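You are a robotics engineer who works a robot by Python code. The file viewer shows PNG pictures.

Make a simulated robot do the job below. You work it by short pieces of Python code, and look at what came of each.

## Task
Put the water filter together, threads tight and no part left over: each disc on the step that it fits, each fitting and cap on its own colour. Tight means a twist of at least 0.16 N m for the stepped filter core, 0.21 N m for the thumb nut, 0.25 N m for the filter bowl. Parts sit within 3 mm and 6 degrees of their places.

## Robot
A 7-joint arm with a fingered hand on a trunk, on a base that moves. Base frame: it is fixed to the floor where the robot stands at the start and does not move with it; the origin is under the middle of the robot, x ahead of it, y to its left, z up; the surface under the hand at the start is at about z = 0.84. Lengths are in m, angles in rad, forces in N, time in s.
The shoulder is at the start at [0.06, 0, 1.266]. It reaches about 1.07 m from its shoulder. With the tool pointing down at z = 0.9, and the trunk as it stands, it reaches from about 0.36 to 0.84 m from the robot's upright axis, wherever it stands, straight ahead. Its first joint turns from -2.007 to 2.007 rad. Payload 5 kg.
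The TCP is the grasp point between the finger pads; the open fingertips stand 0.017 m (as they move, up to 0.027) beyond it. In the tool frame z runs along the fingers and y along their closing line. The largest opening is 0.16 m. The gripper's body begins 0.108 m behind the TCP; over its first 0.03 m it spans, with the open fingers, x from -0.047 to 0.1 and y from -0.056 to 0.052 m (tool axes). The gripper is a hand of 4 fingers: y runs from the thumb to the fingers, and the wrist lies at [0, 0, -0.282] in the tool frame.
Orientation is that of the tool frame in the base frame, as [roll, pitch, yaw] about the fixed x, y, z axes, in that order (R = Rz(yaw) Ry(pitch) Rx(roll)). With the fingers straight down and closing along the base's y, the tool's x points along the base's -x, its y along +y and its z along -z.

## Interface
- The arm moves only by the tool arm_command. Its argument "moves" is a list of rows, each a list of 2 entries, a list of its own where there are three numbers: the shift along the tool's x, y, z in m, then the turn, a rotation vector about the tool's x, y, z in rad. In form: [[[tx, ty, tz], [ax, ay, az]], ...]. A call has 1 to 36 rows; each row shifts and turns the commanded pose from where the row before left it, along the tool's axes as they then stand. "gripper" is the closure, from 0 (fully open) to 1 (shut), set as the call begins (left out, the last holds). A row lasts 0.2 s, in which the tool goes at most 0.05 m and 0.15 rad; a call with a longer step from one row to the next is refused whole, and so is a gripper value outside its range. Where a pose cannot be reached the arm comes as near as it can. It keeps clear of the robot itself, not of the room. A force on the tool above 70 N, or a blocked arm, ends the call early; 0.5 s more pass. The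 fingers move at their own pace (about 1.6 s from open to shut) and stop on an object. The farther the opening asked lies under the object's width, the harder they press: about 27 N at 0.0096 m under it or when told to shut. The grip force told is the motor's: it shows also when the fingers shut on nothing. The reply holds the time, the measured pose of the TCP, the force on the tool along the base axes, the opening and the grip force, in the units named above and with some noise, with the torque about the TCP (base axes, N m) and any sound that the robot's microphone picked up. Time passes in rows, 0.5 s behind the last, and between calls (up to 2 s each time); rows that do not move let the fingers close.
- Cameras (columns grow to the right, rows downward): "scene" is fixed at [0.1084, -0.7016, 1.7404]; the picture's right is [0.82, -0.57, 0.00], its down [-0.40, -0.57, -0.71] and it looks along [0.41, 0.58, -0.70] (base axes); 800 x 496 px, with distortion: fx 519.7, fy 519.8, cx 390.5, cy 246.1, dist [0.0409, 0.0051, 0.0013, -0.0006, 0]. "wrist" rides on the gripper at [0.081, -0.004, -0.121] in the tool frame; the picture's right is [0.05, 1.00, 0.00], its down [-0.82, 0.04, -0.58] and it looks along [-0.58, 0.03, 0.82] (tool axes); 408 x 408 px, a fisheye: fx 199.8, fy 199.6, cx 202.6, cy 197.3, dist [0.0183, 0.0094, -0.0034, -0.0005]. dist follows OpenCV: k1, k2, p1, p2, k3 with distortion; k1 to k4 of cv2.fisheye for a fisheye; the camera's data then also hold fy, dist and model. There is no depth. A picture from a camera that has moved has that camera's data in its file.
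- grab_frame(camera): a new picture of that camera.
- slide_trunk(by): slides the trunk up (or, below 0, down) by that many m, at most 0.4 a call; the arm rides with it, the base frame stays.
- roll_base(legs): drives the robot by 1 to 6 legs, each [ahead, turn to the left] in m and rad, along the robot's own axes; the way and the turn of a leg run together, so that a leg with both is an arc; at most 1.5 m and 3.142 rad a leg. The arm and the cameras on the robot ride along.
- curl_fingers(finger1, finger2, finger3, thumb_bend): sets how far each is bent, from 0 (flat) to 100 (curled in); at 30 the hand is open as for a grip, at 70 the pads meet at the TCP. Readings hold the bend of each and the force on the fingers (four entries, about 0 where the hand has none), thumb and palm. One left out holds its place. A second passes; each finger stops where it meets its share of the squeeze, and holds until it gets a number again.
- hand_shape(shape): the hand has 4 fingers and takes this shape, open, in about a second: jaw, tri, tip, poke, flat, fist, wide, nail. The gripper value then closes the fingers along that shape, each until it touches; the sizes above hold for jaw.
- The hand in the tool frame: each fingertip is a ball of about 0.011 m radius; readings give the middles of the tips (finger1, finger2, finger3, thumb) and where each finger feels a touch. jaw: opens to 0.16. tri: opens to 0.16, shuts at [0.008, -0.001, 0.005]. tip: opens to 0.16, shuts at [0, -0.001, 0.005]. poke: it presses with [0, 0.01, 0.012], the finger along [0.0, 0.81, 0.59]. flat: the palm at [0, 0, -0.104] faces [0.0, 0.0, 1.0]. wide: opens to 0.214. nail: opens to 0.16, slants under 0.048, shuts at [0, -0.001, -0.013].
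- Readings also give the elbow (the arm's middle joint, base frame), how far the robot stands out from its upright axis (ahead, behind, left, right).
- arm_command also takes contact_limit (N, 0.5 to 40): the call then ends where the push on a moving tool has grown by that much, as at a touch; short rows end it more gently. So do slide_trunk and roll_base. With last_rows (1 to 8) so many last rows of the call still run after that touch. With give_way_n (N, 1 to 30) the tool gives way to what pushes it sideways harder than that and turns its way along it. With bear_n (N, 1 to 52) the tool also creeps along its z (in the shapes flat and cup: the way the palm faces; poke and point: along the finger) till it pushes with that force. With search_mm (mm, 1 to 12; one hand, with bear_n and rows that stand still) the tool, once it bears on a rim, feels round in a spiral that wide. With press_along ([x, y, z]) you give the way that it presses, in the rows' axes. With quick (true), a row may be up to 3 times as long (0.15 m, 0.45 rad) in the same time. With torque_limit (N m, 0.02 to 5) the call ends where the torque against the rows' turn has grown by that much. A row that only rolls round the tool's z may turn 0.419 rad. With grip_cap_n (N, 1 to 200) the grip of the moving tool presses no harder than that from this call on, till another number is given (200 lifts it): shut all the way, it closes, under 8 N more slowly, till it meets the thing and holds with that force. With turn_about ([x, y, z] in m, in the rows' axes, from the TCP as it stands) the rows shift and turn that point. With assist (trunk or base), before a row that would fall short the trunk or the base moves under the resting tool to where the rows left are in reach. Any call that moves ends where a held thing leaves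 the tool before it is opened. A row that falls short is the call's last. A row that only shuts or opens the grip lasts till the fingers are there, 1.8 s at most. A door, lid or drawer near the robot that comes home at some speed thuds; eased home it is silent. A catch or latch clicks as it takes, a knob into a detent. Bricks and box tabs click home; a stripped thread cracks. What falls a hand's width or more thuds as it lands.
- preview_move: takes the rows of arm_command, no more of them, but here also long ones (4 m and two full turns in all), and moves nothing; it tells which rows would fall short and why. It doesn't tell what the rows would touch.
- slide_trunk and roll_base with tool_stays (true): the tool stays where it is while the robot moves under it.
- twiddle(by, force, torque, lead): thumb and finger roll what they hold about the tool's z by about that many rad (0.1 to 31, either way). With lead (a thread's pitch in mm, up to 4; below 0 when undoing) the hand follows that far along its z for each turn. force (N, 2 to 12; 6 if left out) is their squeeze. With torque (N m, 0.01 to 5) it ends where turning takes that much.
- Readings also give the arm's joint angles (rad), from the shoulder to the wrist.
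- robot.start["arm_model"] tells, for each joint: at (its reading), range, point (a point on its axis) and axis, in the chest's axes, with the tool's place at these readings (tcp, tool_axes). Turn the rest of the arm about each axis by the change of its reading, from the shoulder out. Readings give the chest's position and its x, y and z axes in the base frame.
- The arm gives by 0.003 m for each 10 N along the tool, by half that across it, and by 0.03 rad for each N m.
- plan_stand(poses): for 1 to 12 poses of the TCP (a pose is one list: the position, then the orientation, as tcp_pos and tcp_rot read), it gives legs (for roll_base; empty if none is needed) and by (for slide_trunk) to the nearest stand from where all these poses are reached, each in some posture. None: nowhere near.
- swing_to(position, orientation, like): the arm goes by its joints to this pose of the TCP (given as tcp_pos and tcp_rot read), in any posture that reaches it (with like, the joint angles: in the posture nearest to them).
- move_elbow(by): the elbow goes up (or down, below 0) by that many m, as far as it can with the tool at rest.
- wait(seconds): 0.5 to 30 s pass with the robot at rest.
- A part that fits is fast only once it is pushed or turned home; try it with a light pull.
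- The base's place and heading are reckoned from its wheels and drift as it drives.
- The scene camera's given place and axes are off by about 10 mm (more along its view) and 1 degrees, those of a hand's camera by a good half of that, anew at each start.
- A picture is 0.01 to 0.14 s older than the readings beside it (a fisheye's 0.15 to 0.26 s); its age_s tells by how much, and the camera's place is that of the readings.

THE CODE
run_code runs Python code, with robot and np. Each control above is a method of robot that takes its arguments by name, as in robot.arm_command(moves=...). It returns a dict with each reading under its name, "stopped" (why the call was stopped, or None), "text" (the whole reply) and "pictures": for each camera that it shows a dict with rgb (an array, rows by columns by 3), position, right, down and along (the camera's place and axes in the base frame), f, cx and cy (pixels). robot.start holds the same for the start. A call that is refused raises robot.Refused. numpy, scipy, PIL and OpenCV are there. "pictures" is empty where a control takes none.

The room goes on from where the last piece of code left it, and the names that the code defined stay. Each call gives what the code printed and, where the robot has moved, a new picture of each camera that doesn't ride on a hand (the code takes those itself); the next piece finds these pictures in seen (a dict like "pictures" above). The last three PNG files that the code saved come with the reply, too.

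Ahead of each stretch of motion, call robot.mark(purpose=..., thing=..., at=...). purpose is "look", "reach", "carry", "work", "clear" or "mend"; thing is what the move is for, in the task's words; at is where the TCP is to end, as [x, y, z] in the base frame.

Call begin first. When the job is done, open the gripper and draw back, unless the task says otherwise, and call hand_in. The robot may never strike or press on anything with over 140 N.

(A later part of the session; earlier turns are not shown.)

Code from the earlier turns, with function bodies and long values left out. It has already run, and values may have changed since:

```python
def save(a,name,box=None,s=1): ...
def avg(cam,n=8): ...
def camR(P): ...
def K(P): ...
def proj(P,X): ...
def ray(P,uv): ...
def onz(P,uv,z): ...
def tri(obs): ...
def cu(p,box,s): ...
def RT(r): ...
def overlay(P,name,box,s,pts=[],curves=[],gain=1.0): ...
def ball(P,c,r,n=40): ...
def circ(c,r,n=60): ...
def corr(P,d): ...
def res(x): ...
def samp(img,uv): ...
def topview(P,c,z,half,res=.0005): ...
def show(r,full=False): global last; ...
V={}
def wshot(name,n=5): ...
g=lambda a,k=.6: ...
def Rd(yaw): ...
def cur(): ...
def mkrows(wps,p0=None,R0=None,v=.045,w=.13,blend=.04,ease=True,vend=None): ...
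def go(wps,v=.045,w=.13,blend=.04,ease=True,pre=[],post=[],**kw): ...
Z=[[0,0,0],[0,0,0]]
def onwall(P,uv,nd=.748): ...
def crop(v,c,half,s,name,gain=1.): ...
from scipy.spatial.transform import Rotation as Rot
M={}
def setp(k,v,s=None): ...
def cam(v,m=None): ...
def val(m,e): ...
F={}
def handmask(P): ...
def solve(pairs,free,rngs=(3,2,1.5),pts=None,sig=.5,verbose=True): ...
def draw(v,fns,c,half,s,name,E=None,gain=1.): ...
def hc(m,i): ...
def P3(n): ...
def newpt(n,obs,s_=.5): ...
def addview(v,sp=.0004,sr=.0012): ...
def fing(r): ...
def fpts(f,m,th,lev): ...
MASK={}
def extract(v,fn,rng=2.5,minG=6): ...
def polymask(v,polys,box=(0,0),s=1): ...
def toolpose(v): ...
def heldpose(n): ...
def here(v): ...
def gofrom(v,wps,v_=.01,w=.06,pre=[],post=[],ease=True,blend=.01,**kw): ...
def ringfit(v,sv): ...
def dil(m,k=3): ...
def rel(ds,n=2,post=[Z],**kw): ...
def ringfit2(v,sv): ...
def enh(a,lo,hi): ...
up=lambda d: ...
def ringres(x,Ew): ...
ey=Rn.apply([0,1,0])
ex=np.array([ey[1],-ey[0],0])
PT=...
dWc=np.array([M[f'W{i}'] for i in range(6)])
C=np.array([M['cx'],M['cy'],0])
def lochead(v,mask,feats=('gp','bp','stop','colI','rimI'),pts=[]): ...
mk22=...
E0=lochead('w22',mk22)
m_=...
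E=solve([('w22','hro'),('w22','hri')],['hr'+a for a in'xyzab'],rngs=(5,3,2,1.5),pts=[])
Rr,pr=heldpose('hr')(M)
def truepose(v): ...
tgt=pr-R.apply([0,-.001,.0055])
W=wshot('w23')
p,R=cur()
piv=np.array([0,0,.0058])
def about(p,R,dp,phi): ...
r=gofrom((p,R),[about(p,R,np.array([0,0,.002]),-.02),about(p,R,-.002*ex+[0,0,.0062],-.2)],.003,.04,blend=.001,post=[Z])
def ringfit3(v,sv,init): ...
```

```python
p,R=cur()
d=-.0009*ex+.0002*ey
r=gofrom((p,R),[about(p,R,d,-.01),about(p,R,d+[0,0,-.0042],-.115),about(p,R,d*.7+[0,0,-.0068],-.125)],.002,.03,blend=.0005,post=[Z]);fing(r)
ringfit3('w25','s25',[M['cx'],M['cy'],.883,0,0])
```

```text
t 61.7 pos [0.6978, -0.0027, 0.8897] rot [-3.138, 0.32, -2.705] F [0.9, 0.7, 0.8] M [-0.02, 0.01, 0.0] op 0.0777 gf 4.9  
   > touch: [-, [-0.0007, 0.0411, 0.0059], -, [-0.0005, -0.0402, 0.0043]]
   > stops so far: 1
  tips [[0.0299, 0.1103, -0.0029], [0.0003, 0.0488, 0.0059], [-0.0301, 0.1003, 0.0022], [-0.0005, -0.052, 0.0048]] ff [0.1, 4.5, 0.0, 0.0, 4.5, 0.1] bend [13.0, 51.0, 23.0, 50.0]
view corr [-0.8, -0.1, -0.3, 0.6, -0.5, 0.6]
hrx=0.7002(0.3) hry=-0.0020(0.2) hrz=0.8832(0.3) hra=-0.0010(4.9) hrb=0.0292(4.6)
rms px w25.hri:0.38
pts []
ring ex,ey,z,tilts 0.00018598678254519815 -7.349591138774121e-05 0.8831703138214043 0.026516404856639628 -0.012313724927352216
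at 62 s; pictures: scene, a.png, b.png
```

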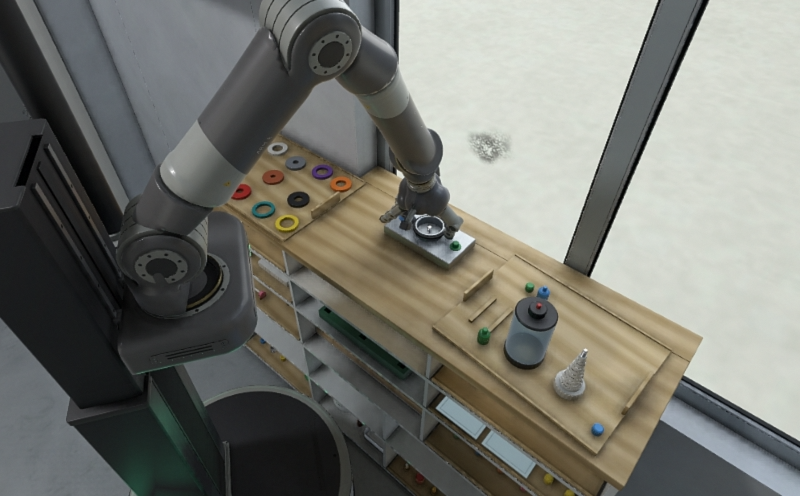

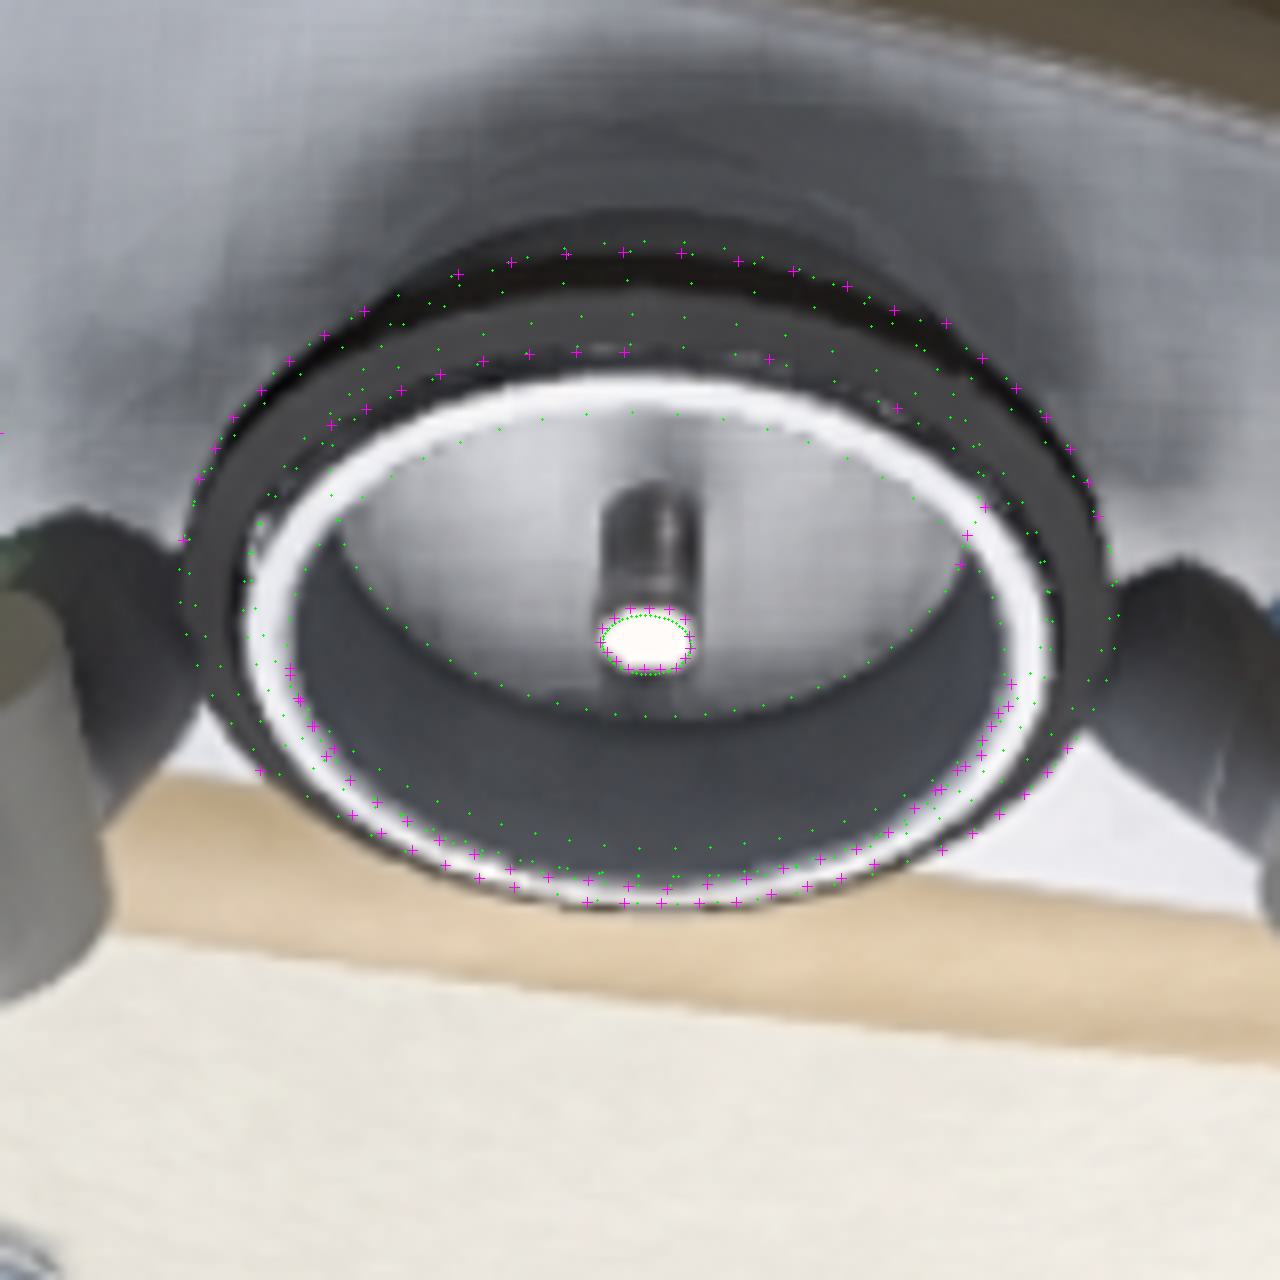

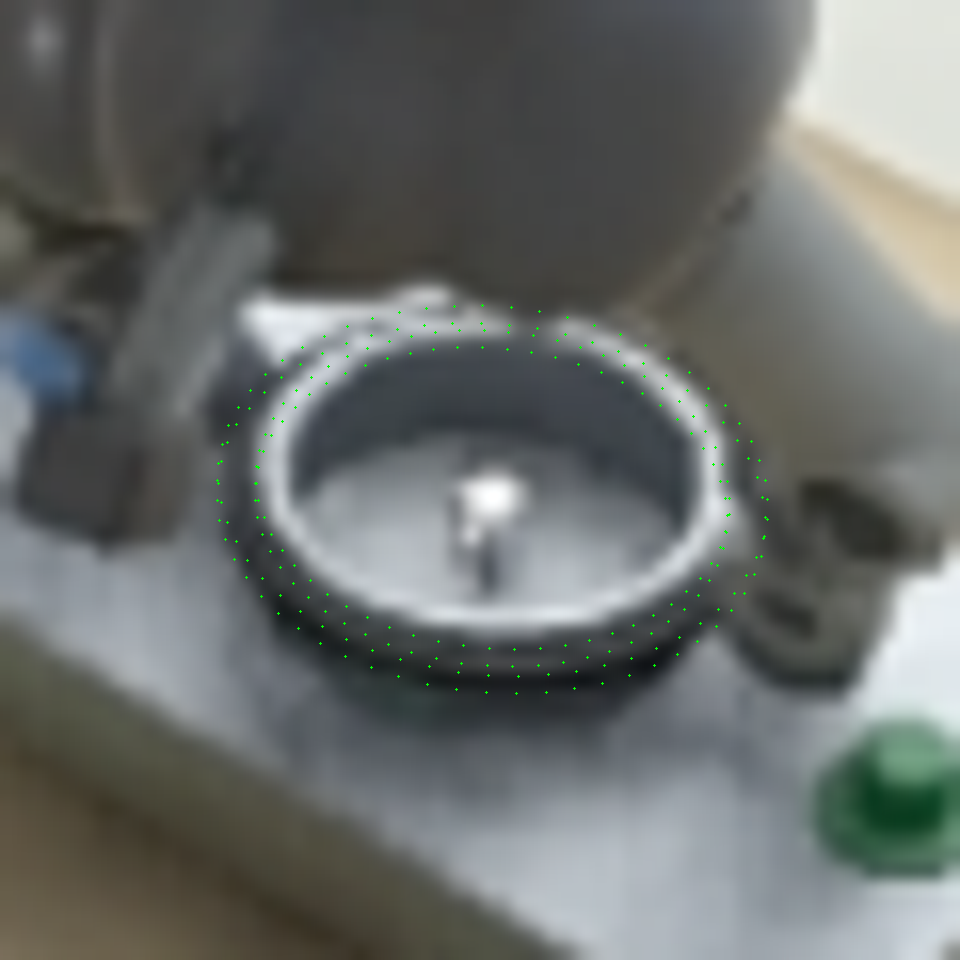

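```python
robot.mark(purpose='clear',thing='O-ring',at=[0.698,-0.01,0.94])
p,R=cur()
r=gofrom((p,R),[(p+[0,0,.02],R),([.698,-.01,.94],Rd(.3))],.02,.1,pre=[Z]*3,gripper=.43,post=[Z]);fing(r)
W=wshot('w26');addview('w26');overlay(W,'a.png',(50,70,350,270),4.5,[],[proj(W,circ(C+[0,0,M['zH']+.004],M['oRo']))],1.3)
V['s26']=avg('scene',5);save(g(V['s26']['rgb'],.8),'b.png',(390,190,470,260),12)
```

```text
t 64.8 pos [0.699, -0.0084, 0.9393] rot [3.139, 0.003, -2.83] F [0.4, -0.6, -0.9] M [0.02, 0.02, -0.01] op 0.0909 gf 0.1  
   > stops so far: 1
  tips [[0.03, 0.1232, -0.0134], [-0.0003, 0.0562, 0.0066], [-0.0299, 0.125, -0.0148], [-0.0001, -0.0581, 0.0035]] ff [0.0, 0.0, 0.1, 0.0, 0.0, 0.0] bend [2.0, 47.0, 2.0, 47.0]
at 65 s; pictures: scene, a.png, b.png
```

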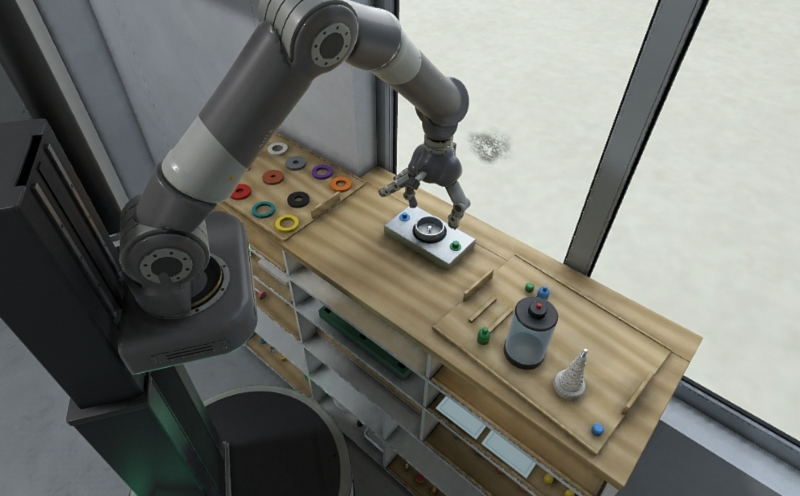

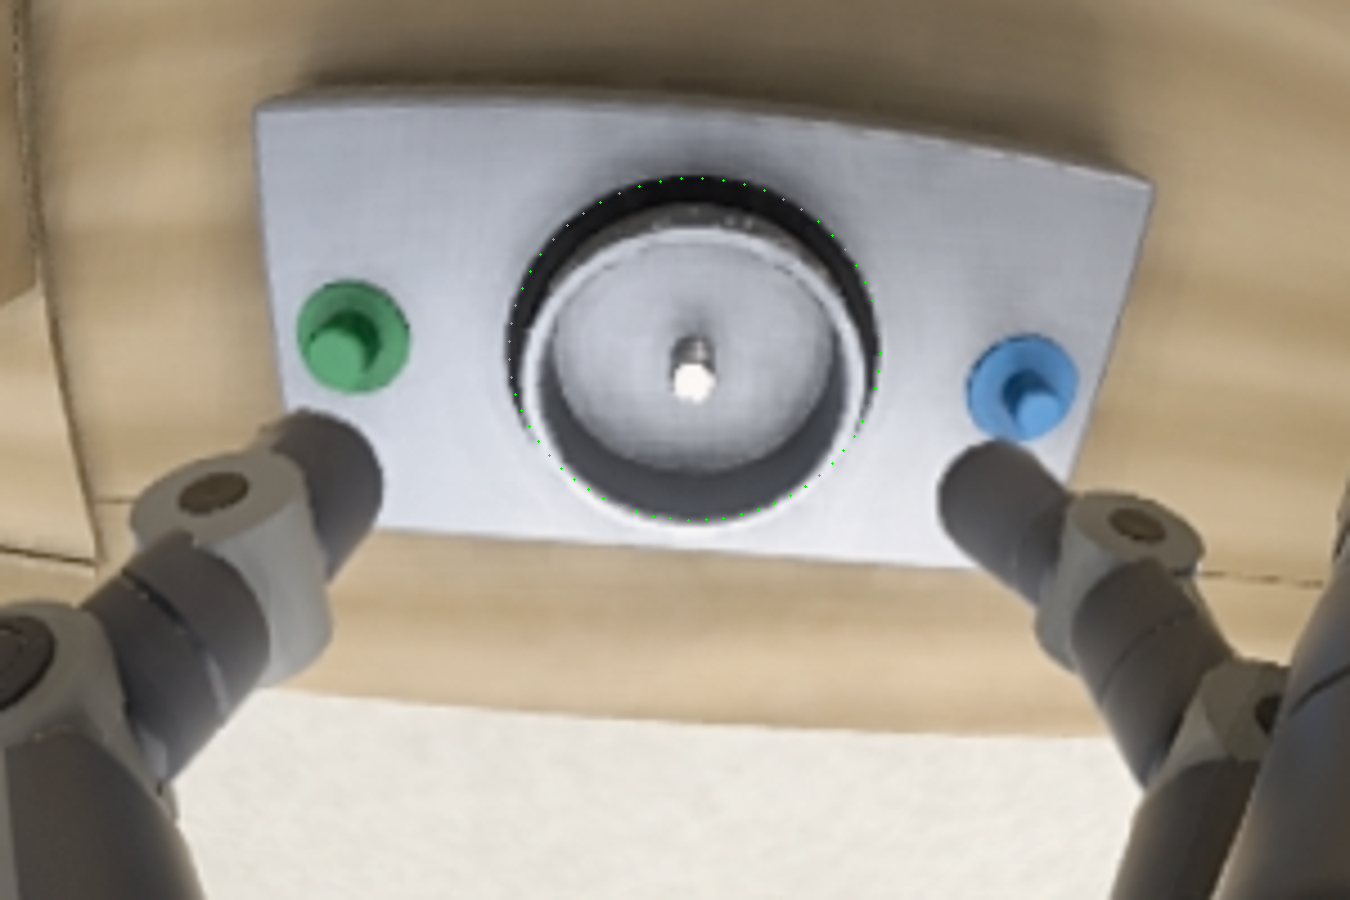

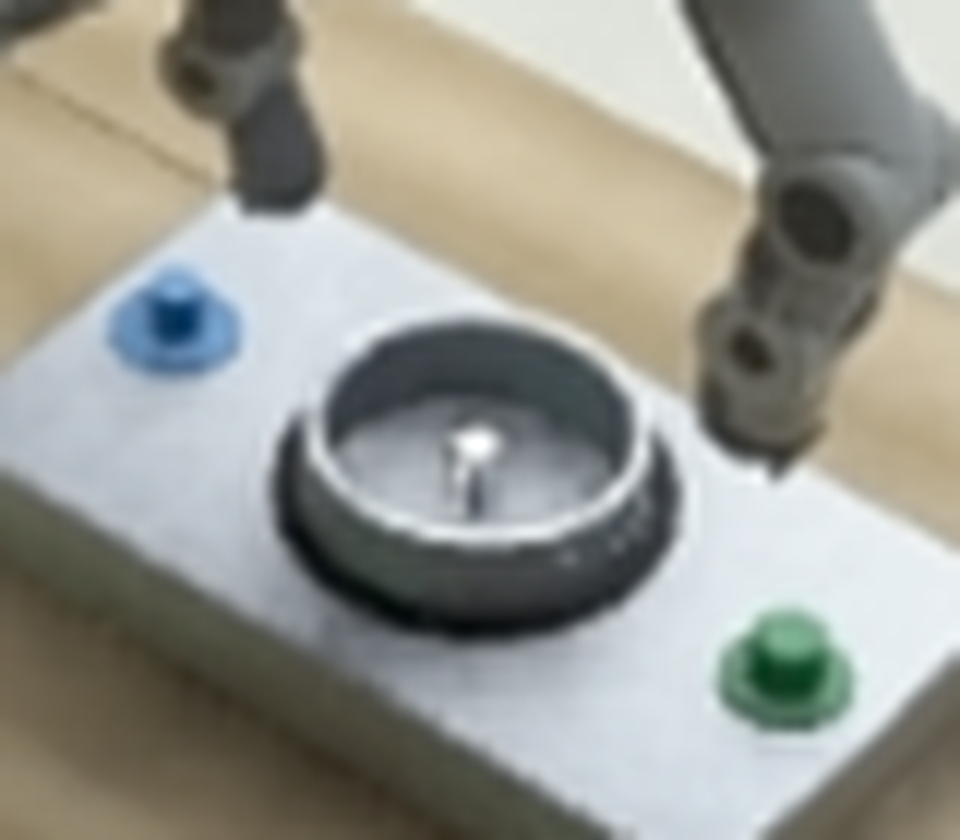

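```python
mk26=polymask('w26',[[(0,590),(120,470),(300,395),(400,460),(340,600),(340,660),(170,800),(200,900),(0,900)],[(925,490),(1000,432),(1090,485),(1220,500),(1350,650),(1350,900),(1110,900),(1030,640),(940,560)]],(50,70),4.5).copy()
E0=lochead('w26',mk26)
m_=polymask('w26',[[(480,400),(900,400),(900,600),(480,600)]],(50,70),4.5)
for a,b in zip('xyzab',[M['cx'],M['cy'],.869,0,0]): setp('hr'+a,b)
polymask('s26',[[(250,250),(700,250),(700,420),(250,420)]],(390,190),12)
E=solve([('w26','hro'),('s26','hro')],['hr'+a for a in'xyzab'],rngs=(2,1.5),pts=[]);MASK['w26']=mk26
M['corx'],M['cory']=M['ctopx'],M['ctopy']
E=solve([('w5','corf'),('s0','corf'),('w6','corf'),('w9','corf')],['corx','cory','corR','corz'],rngs=(3,2),pts=[])
def coreov(v,name,s,half,z0,h,r0,dr):
    P=cam(v);c=[M['corx'],M['cory']];uv=proj(P,c+[.9])[0].round().astype(int);box=(max(uv[0]-half,0),max(uv[1]-half*2//3,0),uv[0]+half,uv[1]+half*2//3)
    overlay(P,name,box,s,[],[proj(P,circ(c+[z0+h*(i+1)],r0-dr*i,50)) for i in range(10)]+[proj(P,circ(c+[z0],M['corR'],50))],1.0)
coreov('w6','a.png',7,95,.866,.0082,.0203,.0015);coreov('w9','b.png',9,70,.866,.0082,.0203,.0015);coreov('s0','c.png',14,45,.866,.0082,.0203,.0015)
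```

```text
view corr [0.5, 0.2, 2.1, -0.4, -0.1, -0.1]
hrx=0.7010(0.1) hry=-0.0018(0.1) hrz=0.8689(0.6) hra=-0.0073(15.6) hrb=-0.0100(18.5)
rms px 
pts []
corx=0.6749(0.2) cory=-0.4740(0.2) corR=0.0266(0.2) corz=0.8663(1.0)
rms px w9.corf:1.30
pts []
at 65 s; pictures: a.png, b.png, c.png
```

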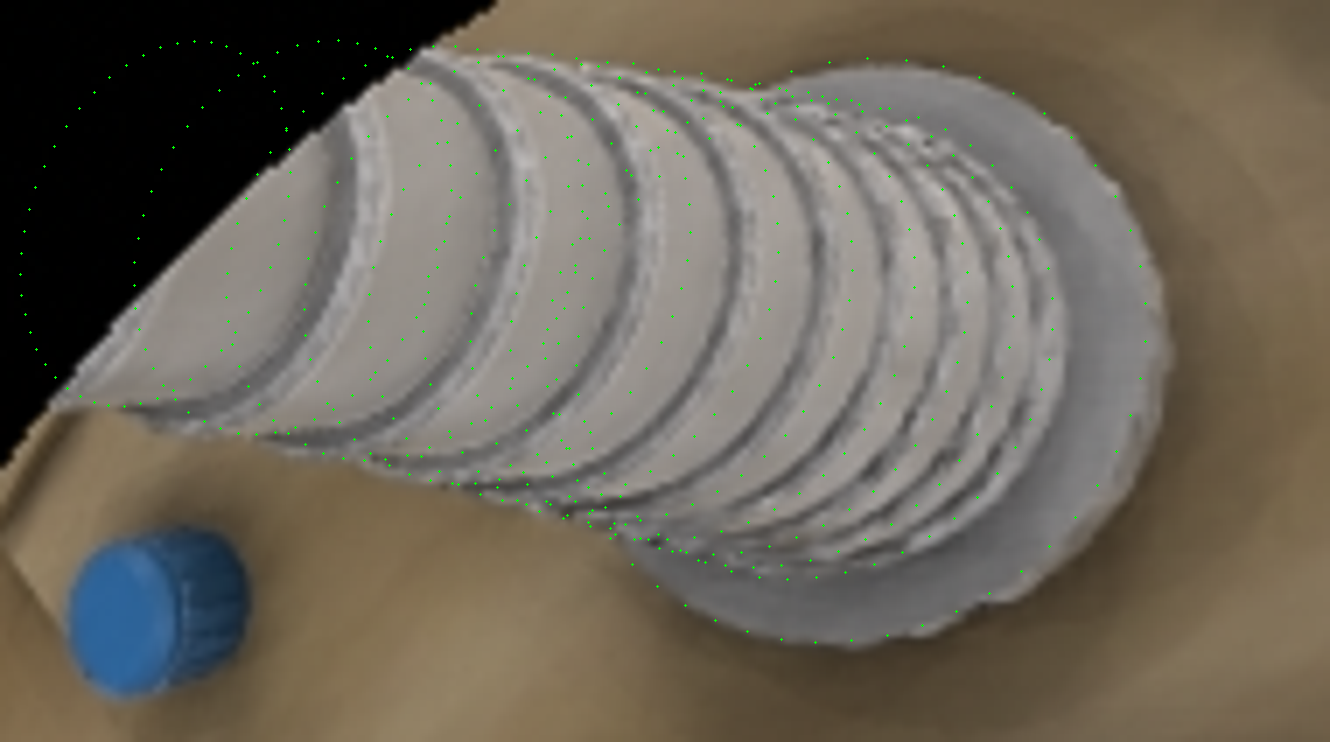

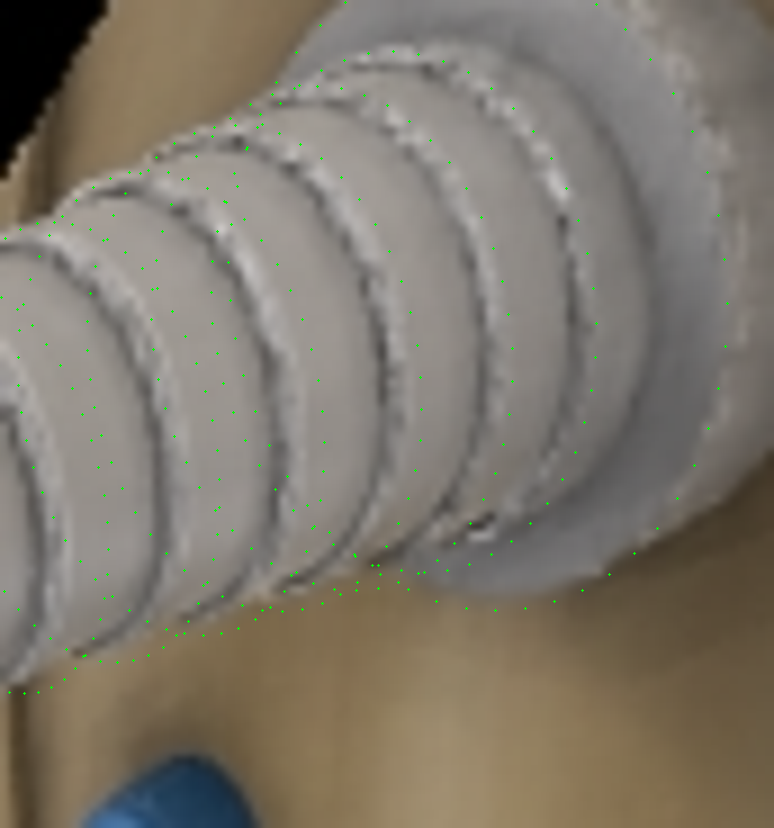

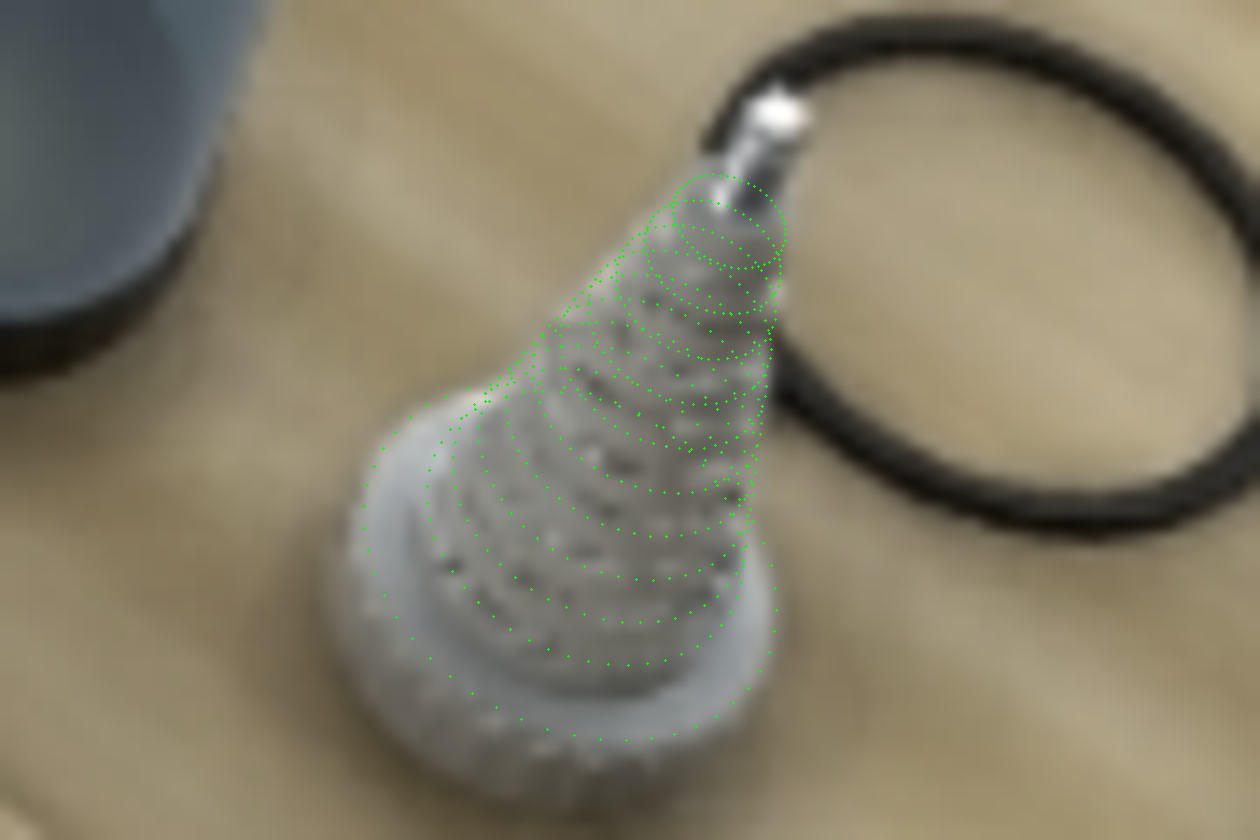

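```python
cor=np.array([M['corx'],M['cory'],0]);Rk=Rd(-1.2)
robot.mark(purpose='reach',thing='stepped filter core',at=[cor[0],cor[1],0.93])
wps=[([.695,-.12,1.04],Rd(-.1)),([.68,-.36,1.045],Rd(-.9)),(cor+[0,0,1.02],Rk)]
print(robot.preview_move(moves=mkrows(wps))['text'])
r=go(wps,blend=.06)
r=show(robot.hand_shape(shape='tip'));fing(r);print(r['joint angles'])
W=wshot('w27');addview('w27');overlay(W,'a.png',(0,0,408,408),2.5,[],[proj(W,circ(cor+[0,0,.866],.0266)),proj(W,circ(cor+[0,0,.969],.004,12))],1.1)
```

```text
every row is in reach
fingertips at the last pose, as now bent (base frame): [[0.774, -0.403, 1.034], [0.722, -0.454, 1.015], [0.797, -0.458, 1.036], [0.615, -0.495, 1.017]]
t 68.1 pos [0.6708, -0.4745, 1.02] rot [3.14, -0.003, 1.934] F [-1.1, -0.4, 0.6] M [0.02, -0.01, 0.0] op 0.0909 gf 0.0  
   > stops so far: 1
t 69.0 pos [0.6712, -0.4741, 1.0201] rot [3.14, -0.003, 1.934] F [0.2, -1.5, -0.4] M [0.0, -0.01, -0.03] op 0.1597 gf 0.1  
   > stops so far: 1
  tips [[0.03, 0.1232, -0.0134], [0.0, 0.0892, 0.0066], [-0.0299, 0.125, -0.0148], [0.0002, -0.0897, 0.0042]] ff [0.0, 0.0, 0.0, 0.1, 0.0, 0.0] bend [2.0, 30.0, 2.0, 31.0]
[0.374, 0.815, 0.019, 1.143, -0.412, 1.403, -1.45]
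at 69 s; pictures: scene, a.png
```

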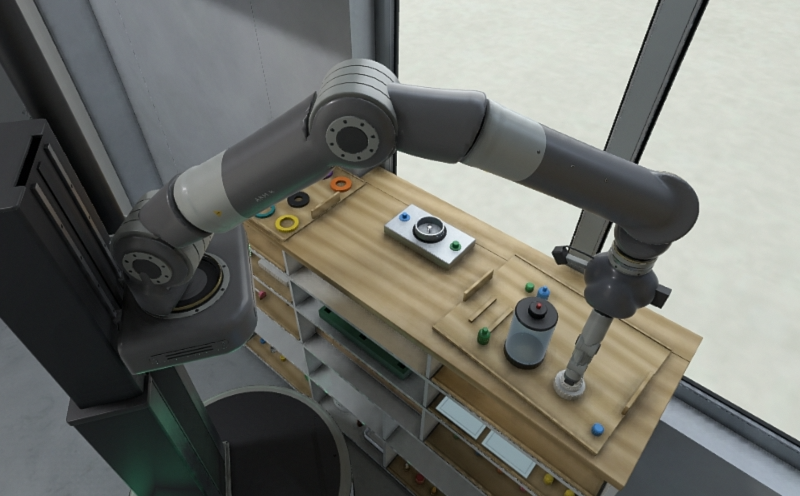

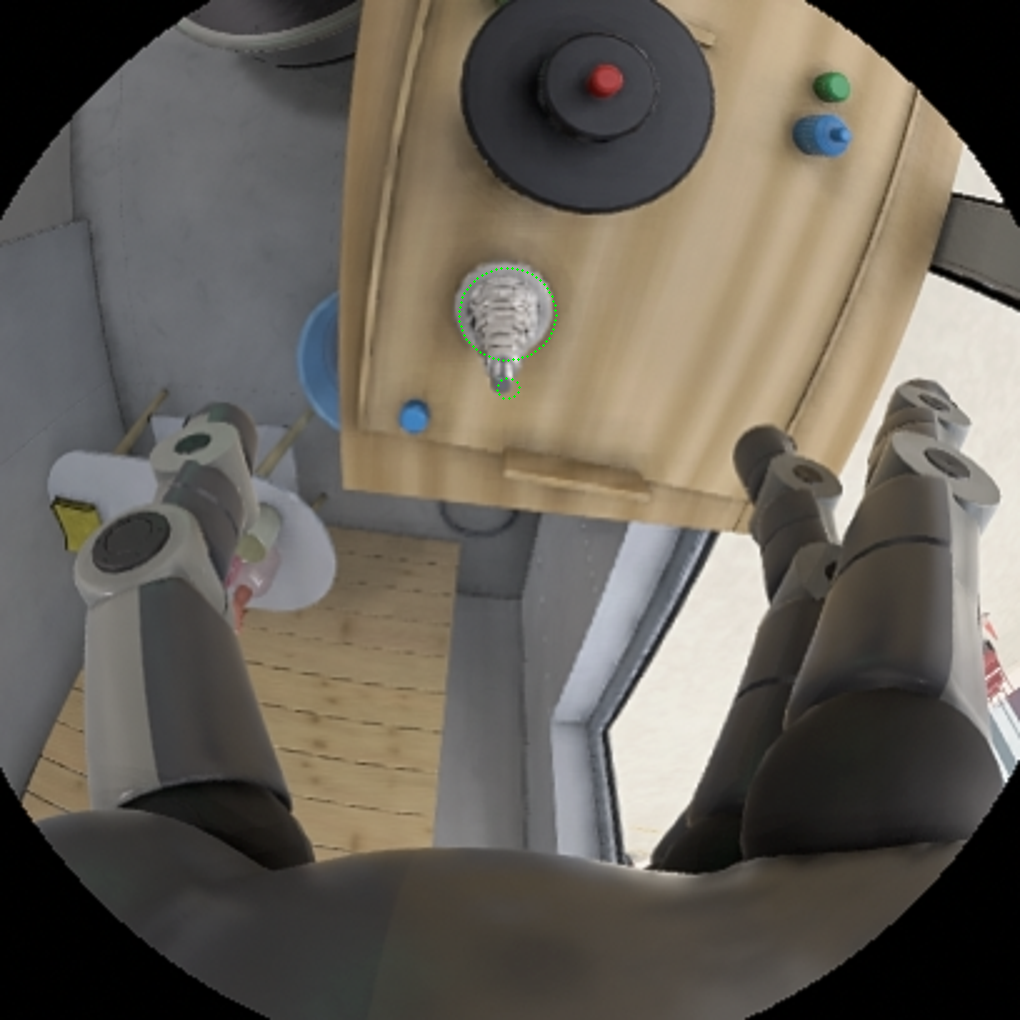

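```python
CR=Rd(-1.208)
_arm=robot.arm_command
def arm(rows,**kw):
    global CR
    r=show(_arm(moves=rows,**kw));Rm=Rot.from_euler('xyz',r['tcp_rot'])
    turn=sum(np.linalg.norm(a[1]) for a in rows)
    if r['stopped'] and (turn>.02 or 'now the measured' in r['stopped']): CR=Rm
    else:
        for a in rows: CR=CR*Rot.from_rotvec(a[1])
        d=(CR.inv()*Rm).as_rotvec()
        if np.linalg.norm(d)>.03: print('   orientation off by',d)
        elif np.linalg.norm(r['moment'])<.08: CR=CR*Rot.from_rotvec(d*.12)
    return r
def cur(): return np.array(last['tcp_pos'],float),CR
def go(wps,v=.045,w=.13,blend=.04,ease=True,pre=[],post=[],p0=None,**kw):
    rows=pre+mkrows(wps,cur()[0] if p0 is None else p0,CR,v=v,w=w,blend=blend,ease=ease)+post
    assert len(rows)<=36,len(rows)
    return arm(rows,**kw)
def rel(ds,n=2,post=[Z],pre=[],**kw):
    rows=list(pre)
    for d in ds: rows+=[[(CR.inv().apply(np.array(d,float))/n).round(6).tolist(),[0,0,0]]]*n
    return arm(rows+post,**kw)
F['cstop']=dict(k='circ',x='corx',y='cory',z1='ctopz',r=.0036,n=12)
E=solve([('w27','corf'),('w27','corf')],['corx','cory'],rngs=(3,2),pts=[])
cor=np.array([M['corx'],M['cory'],0]);p=toolpose('w27')[1]
Rk=Rd(-1.2)
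r=go([(cor-Rk.apply([0,-.001,0])+[0,0,.931],Rk)],v=.016,p0=p,gripper=.74,post=[Z]*2);fing(r)
W=wshot('w28');addview('w28')
overlay(W,'a.png',(120,70,280,260),6.5,[],[proj(W,circ(cor+[0,0,.866+.0086*(i+1)],.0203-.0015*i,40)) for i in range(10)]+[proj(W,circ(cor+[0,0,.866],.0266)),proj(W,circ(cor+[0,0,.969],.004,12))],1.1)
```

```text
corx=0.6725(0.2) cory=-0.4737(0.3)
rms px w27.corf:0.50 w27.corf:0.50
pts []
t 71.3 pos [0.6742, -0.4733, 0.932] rot [3.139, 0.002, 1.944] F [0.6, 0.7, -0.1] M [0.01, -0.01, -0.03] op 0.0471 gf 0.0  
   > mean force: [0.15, -0.07, -0.07]
   > stops so far: 1
  tips [[0.0302, 0.1207, -0.0122], [0.0003, 0.0295, 0.0061], [-0.0303, 0.1224, -0.0141], [-0.0002, -0.0392, 0.004]] ff [0.1, 0.1, 0.0, 0.0, 0.0, 0.0] bend [3.0, 60.0, 3.0, 56.0]
at 71 s; pictures: scene, a.png
```

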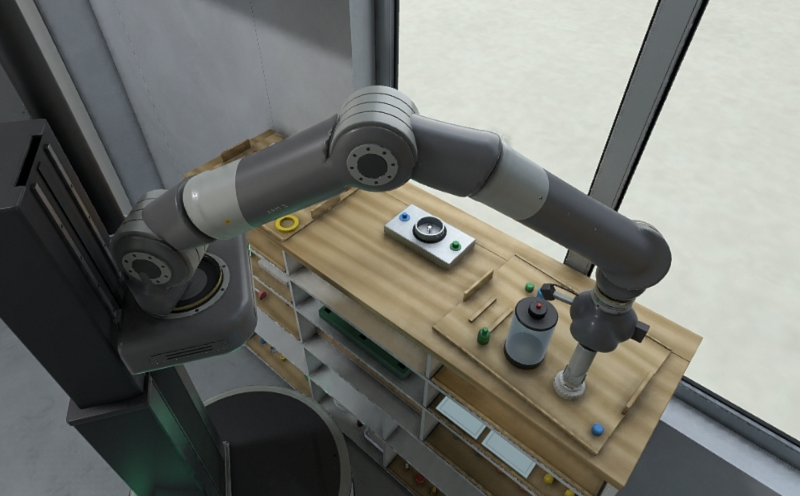

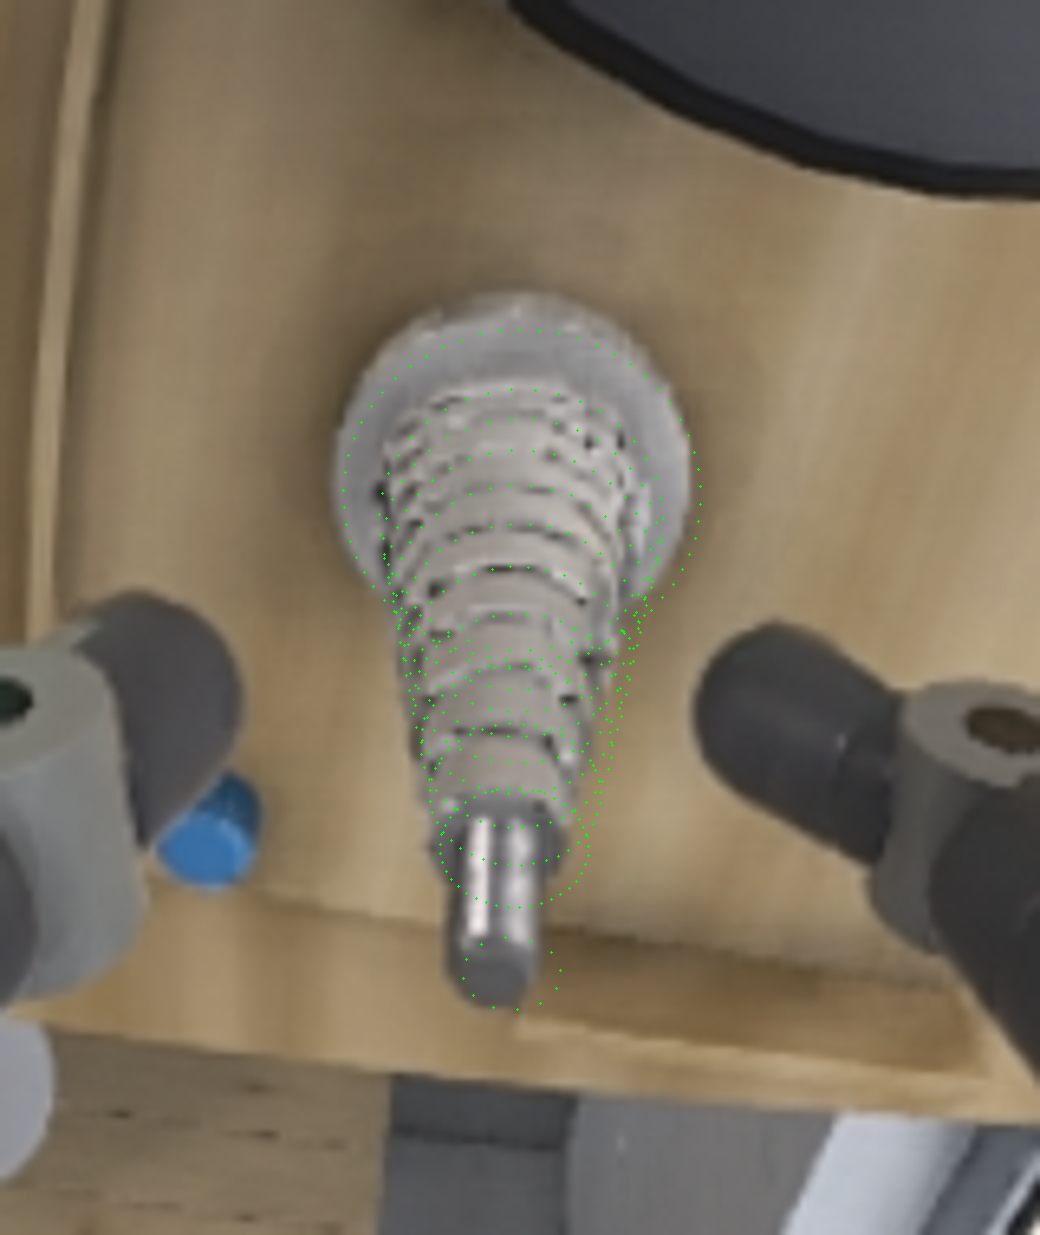

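```python
setp('sh',.0086);setp('sr0',.0200);setp('sdr',.0015);setp('sz0',.866);setp('stR',.0036)
for i in range(10):
    F[f'st{i}']=dict(k='dark',x='corx',y='cory',z1=(lambda m,i=i:m['sz0']+m['sh']*i),r=(lambda m,i=i:m['sr0']-m['sdr']*i),side='near',w=10,n=40,minG=3)
F['cstop']=dict(k='circ',x='corx',y='cory',z1='ctopz',r='stR',n=16,side='far')
polymask('w28',[[(0,560),(260,560),(280,900),(0,1100)],[(680,600),(1040,600),(1040,1200),(680,850)]],(120,70),6.5)
F['corfT']=dict(k='cyl',x='corx',y='cory',z0='zR',z1='corz',r='corR',side='notfar',n=48)
vs=['w5','w6','w9','w27','w28'];[addview(v,.0008,.0015) for v in ['w27','w28']]
cp=[(v,'corfT') for v in vs+['s0']]+[(v,f'st{i}') for v in['w6','w9','w28'] for i in range(1,10) if not(v=='w9' and i>6)]+[('w28','cstop')]
cpt=[p for p in PT if p[1](M)[2]>.96]
cpt=[(v,lambda m:np.array([m['corx'],m['cory'],m['ctopz']]),uv,s_) for v,_,uv,s_ in cpt]+[('w28',lambda m:np.array([m['corx'],m['cory'],m['ctopz']]),cu((494,978),(120,70),6.5),.5)]
E=solve(cp,['corx','cory','corR','corz','sh','sr0','sdr','sz0','ctopz','stR']+[f'{v}_{i}' for v in vs for i in range(6)],rngs=(2,1.5,1.2),pts=cpt)
for v in vs: print(v,[round(float(1e3*M[f'{v}_{i}']),1) for i in range(6)])
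fs=['corfT','cstop']+[f'st{i}' for i in range(10)]
draw('w28',fs,[M['corx'],M['cory'],.92],75,8,'a.png',E);draw('w6',fs,[M['corx'],M['cory'],.92],90,7,'b.png',E)
p,R=truepose('w28');print('core axis in tool',R.inv().apply(np.array([M['corx'],M['cory'],.926])-p),p)
```

```text
corx=0.6743(0.3) cory=-0.4739(0.3) corR=0.0270(0.1) corz=0.8624(0.8) sh=0.0090(0.1) sr0=0.0204(0.1) sdr=0.0015(0.0) sz0=0.8636(0.4) ctopz=0.9706(0.4) stR=0.0034(0.3)
rms px w27.corfT:0.50 s0.corfT:0.42 w6.st9:1.47 w28.st2:0.33 w28.st5:0.30
pts [[-0.3, 0.8], [-0.1, 0.6], [-2.2, 1.6], [-0.3, -0.3]]
w5 [-0.1, -0.4, -0.3, 1.0, -0.0, 0.1]
w6 [-0.2, -0.4, -0.4, 0.3, -0.1, 0.1]
w9 [0.6, -0.0, 0.8, -0.7, 0.4, 0.0]
w27 [1.2, 0.3, 0.4, -0.4, 1.1, 0.4]
w28 [2.8, 1.6, 0.7, -0.9, 1.9, 0.5]
core axis in tool [0.001 0.    0.005] [ 0.6746 -0.4749  0.931 ]
at 71 s; pictures: a.png, b.png
```

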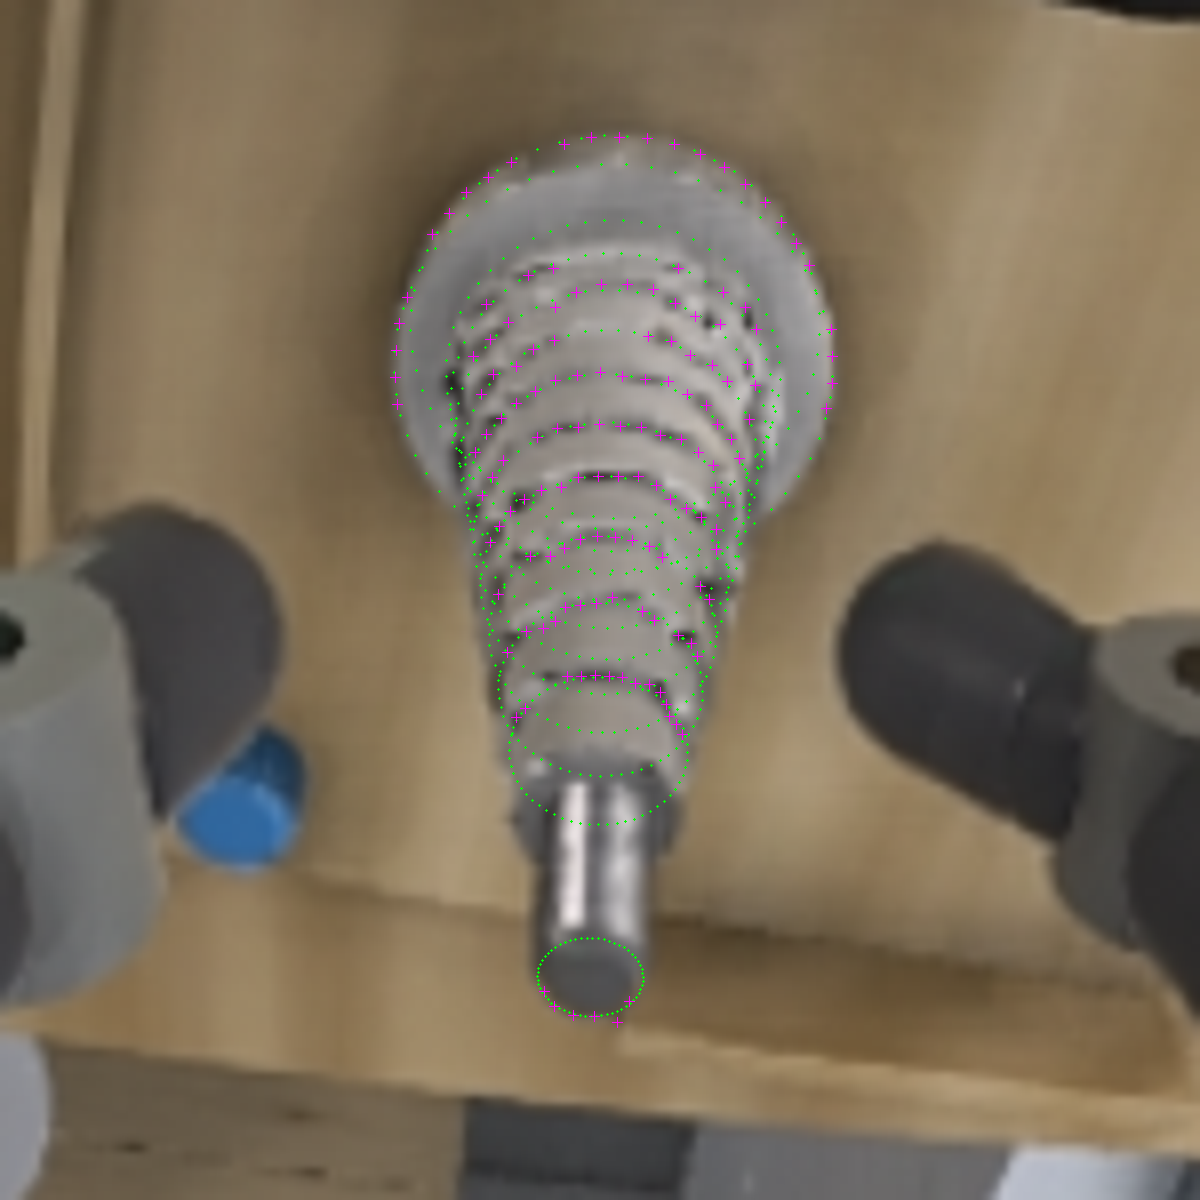

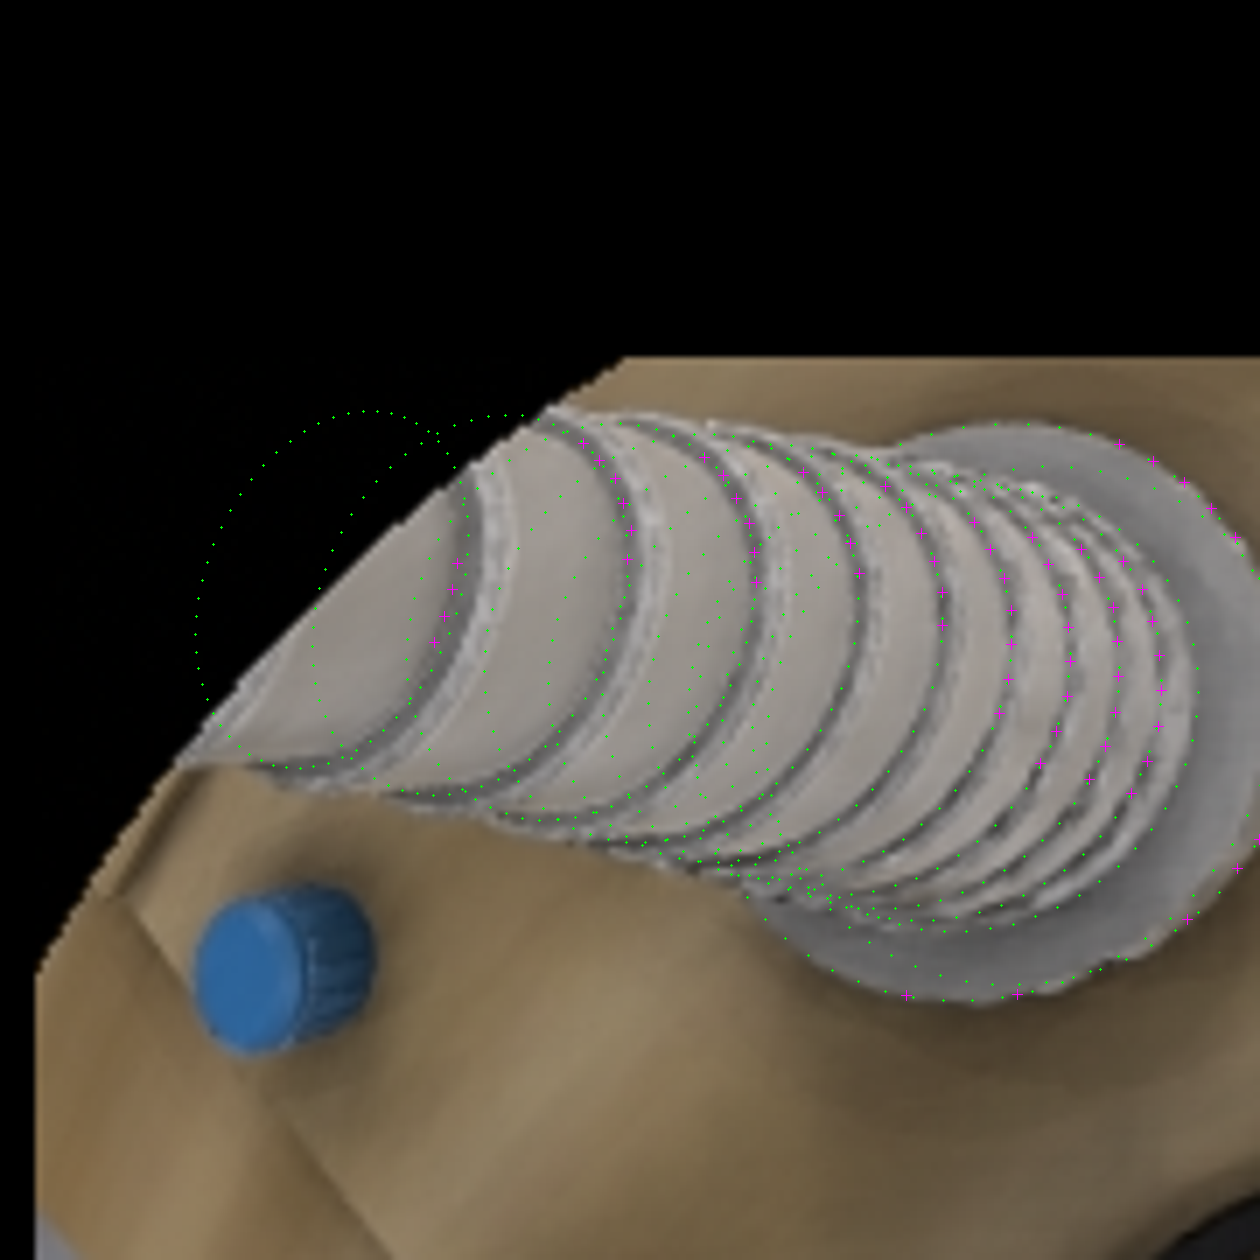

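```python
r=arm([[[.0008,0,.001],[0,0,0]],Z,Z],gripper=1.0,grip_cap_n=14);fing(r)
W=wshot('w29');addview('w29')
robot.mark(purpose='carry',thing='stepped filter core',at=[C[0],C[1],0.96])
p,R=cur()
r=go([(p+[0,0,.03],None)],v=.012);fing(r)
W=wshot('w30');addview('w30')
save(np.hstack([V['w29']['rgb'][70:260,120:280],V['w30']['rgb'][70:260,120:280]]),'a.png',None,4.5)
```

```text
t 72.4 pos [0.6745, -0.4733, 0.9319] rot [3.139, 0.002, 1.944] F [-0.4, 0.0, 0.1] M [0.02, -0.03, -0.01] op 0.0185 gf 0.5  
   > mean force: [0.11, 0.05, 0.01]
   > touch: [-, [0.0007, 0.009, 0.0066], -, [0.0017, -0.0132, 0.0065]]
   > stops so far: 1
  tips [[0.0302, 0.1207, -0.0122], [-0.0005, 0.0183, 0.0064], [-0.0305, 0.1252, -0.0147], [0.0003, -0.0248, 0.0036]] ff [0.0, 0.6, 0.0, 0.0, 0.8, 0.0] bend [4.0, 66.0, 2.0, 64.0]
t 73.7 pos [0.6731, -0.4746, 0.9599] rot [3.139, 0.002, 1.944] F [-0.2, 0.6, -1.0] M [0.02, -0.01, 0.02] op 0.0172 gf 13.8  
   > touch: [-, [0.0021, 0.0085, 0.0065], -, [0.0014, -0.0133, 0.0057]]
   > stops so far: 1
  tips [[0.03, 0.1032, -0.0001], [-0.0008, 0.0161, 0.006], [-0.0302, 0.1005, 0.0012], [0.0, -0.0233, 0.0034]] ff [0.1, 11.4, 0.1, 0.0, 11.4, 0.0] bend [19.0, 67.0, 22.0, 64.0]
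at 74 s; pictures: scene, a.png
```

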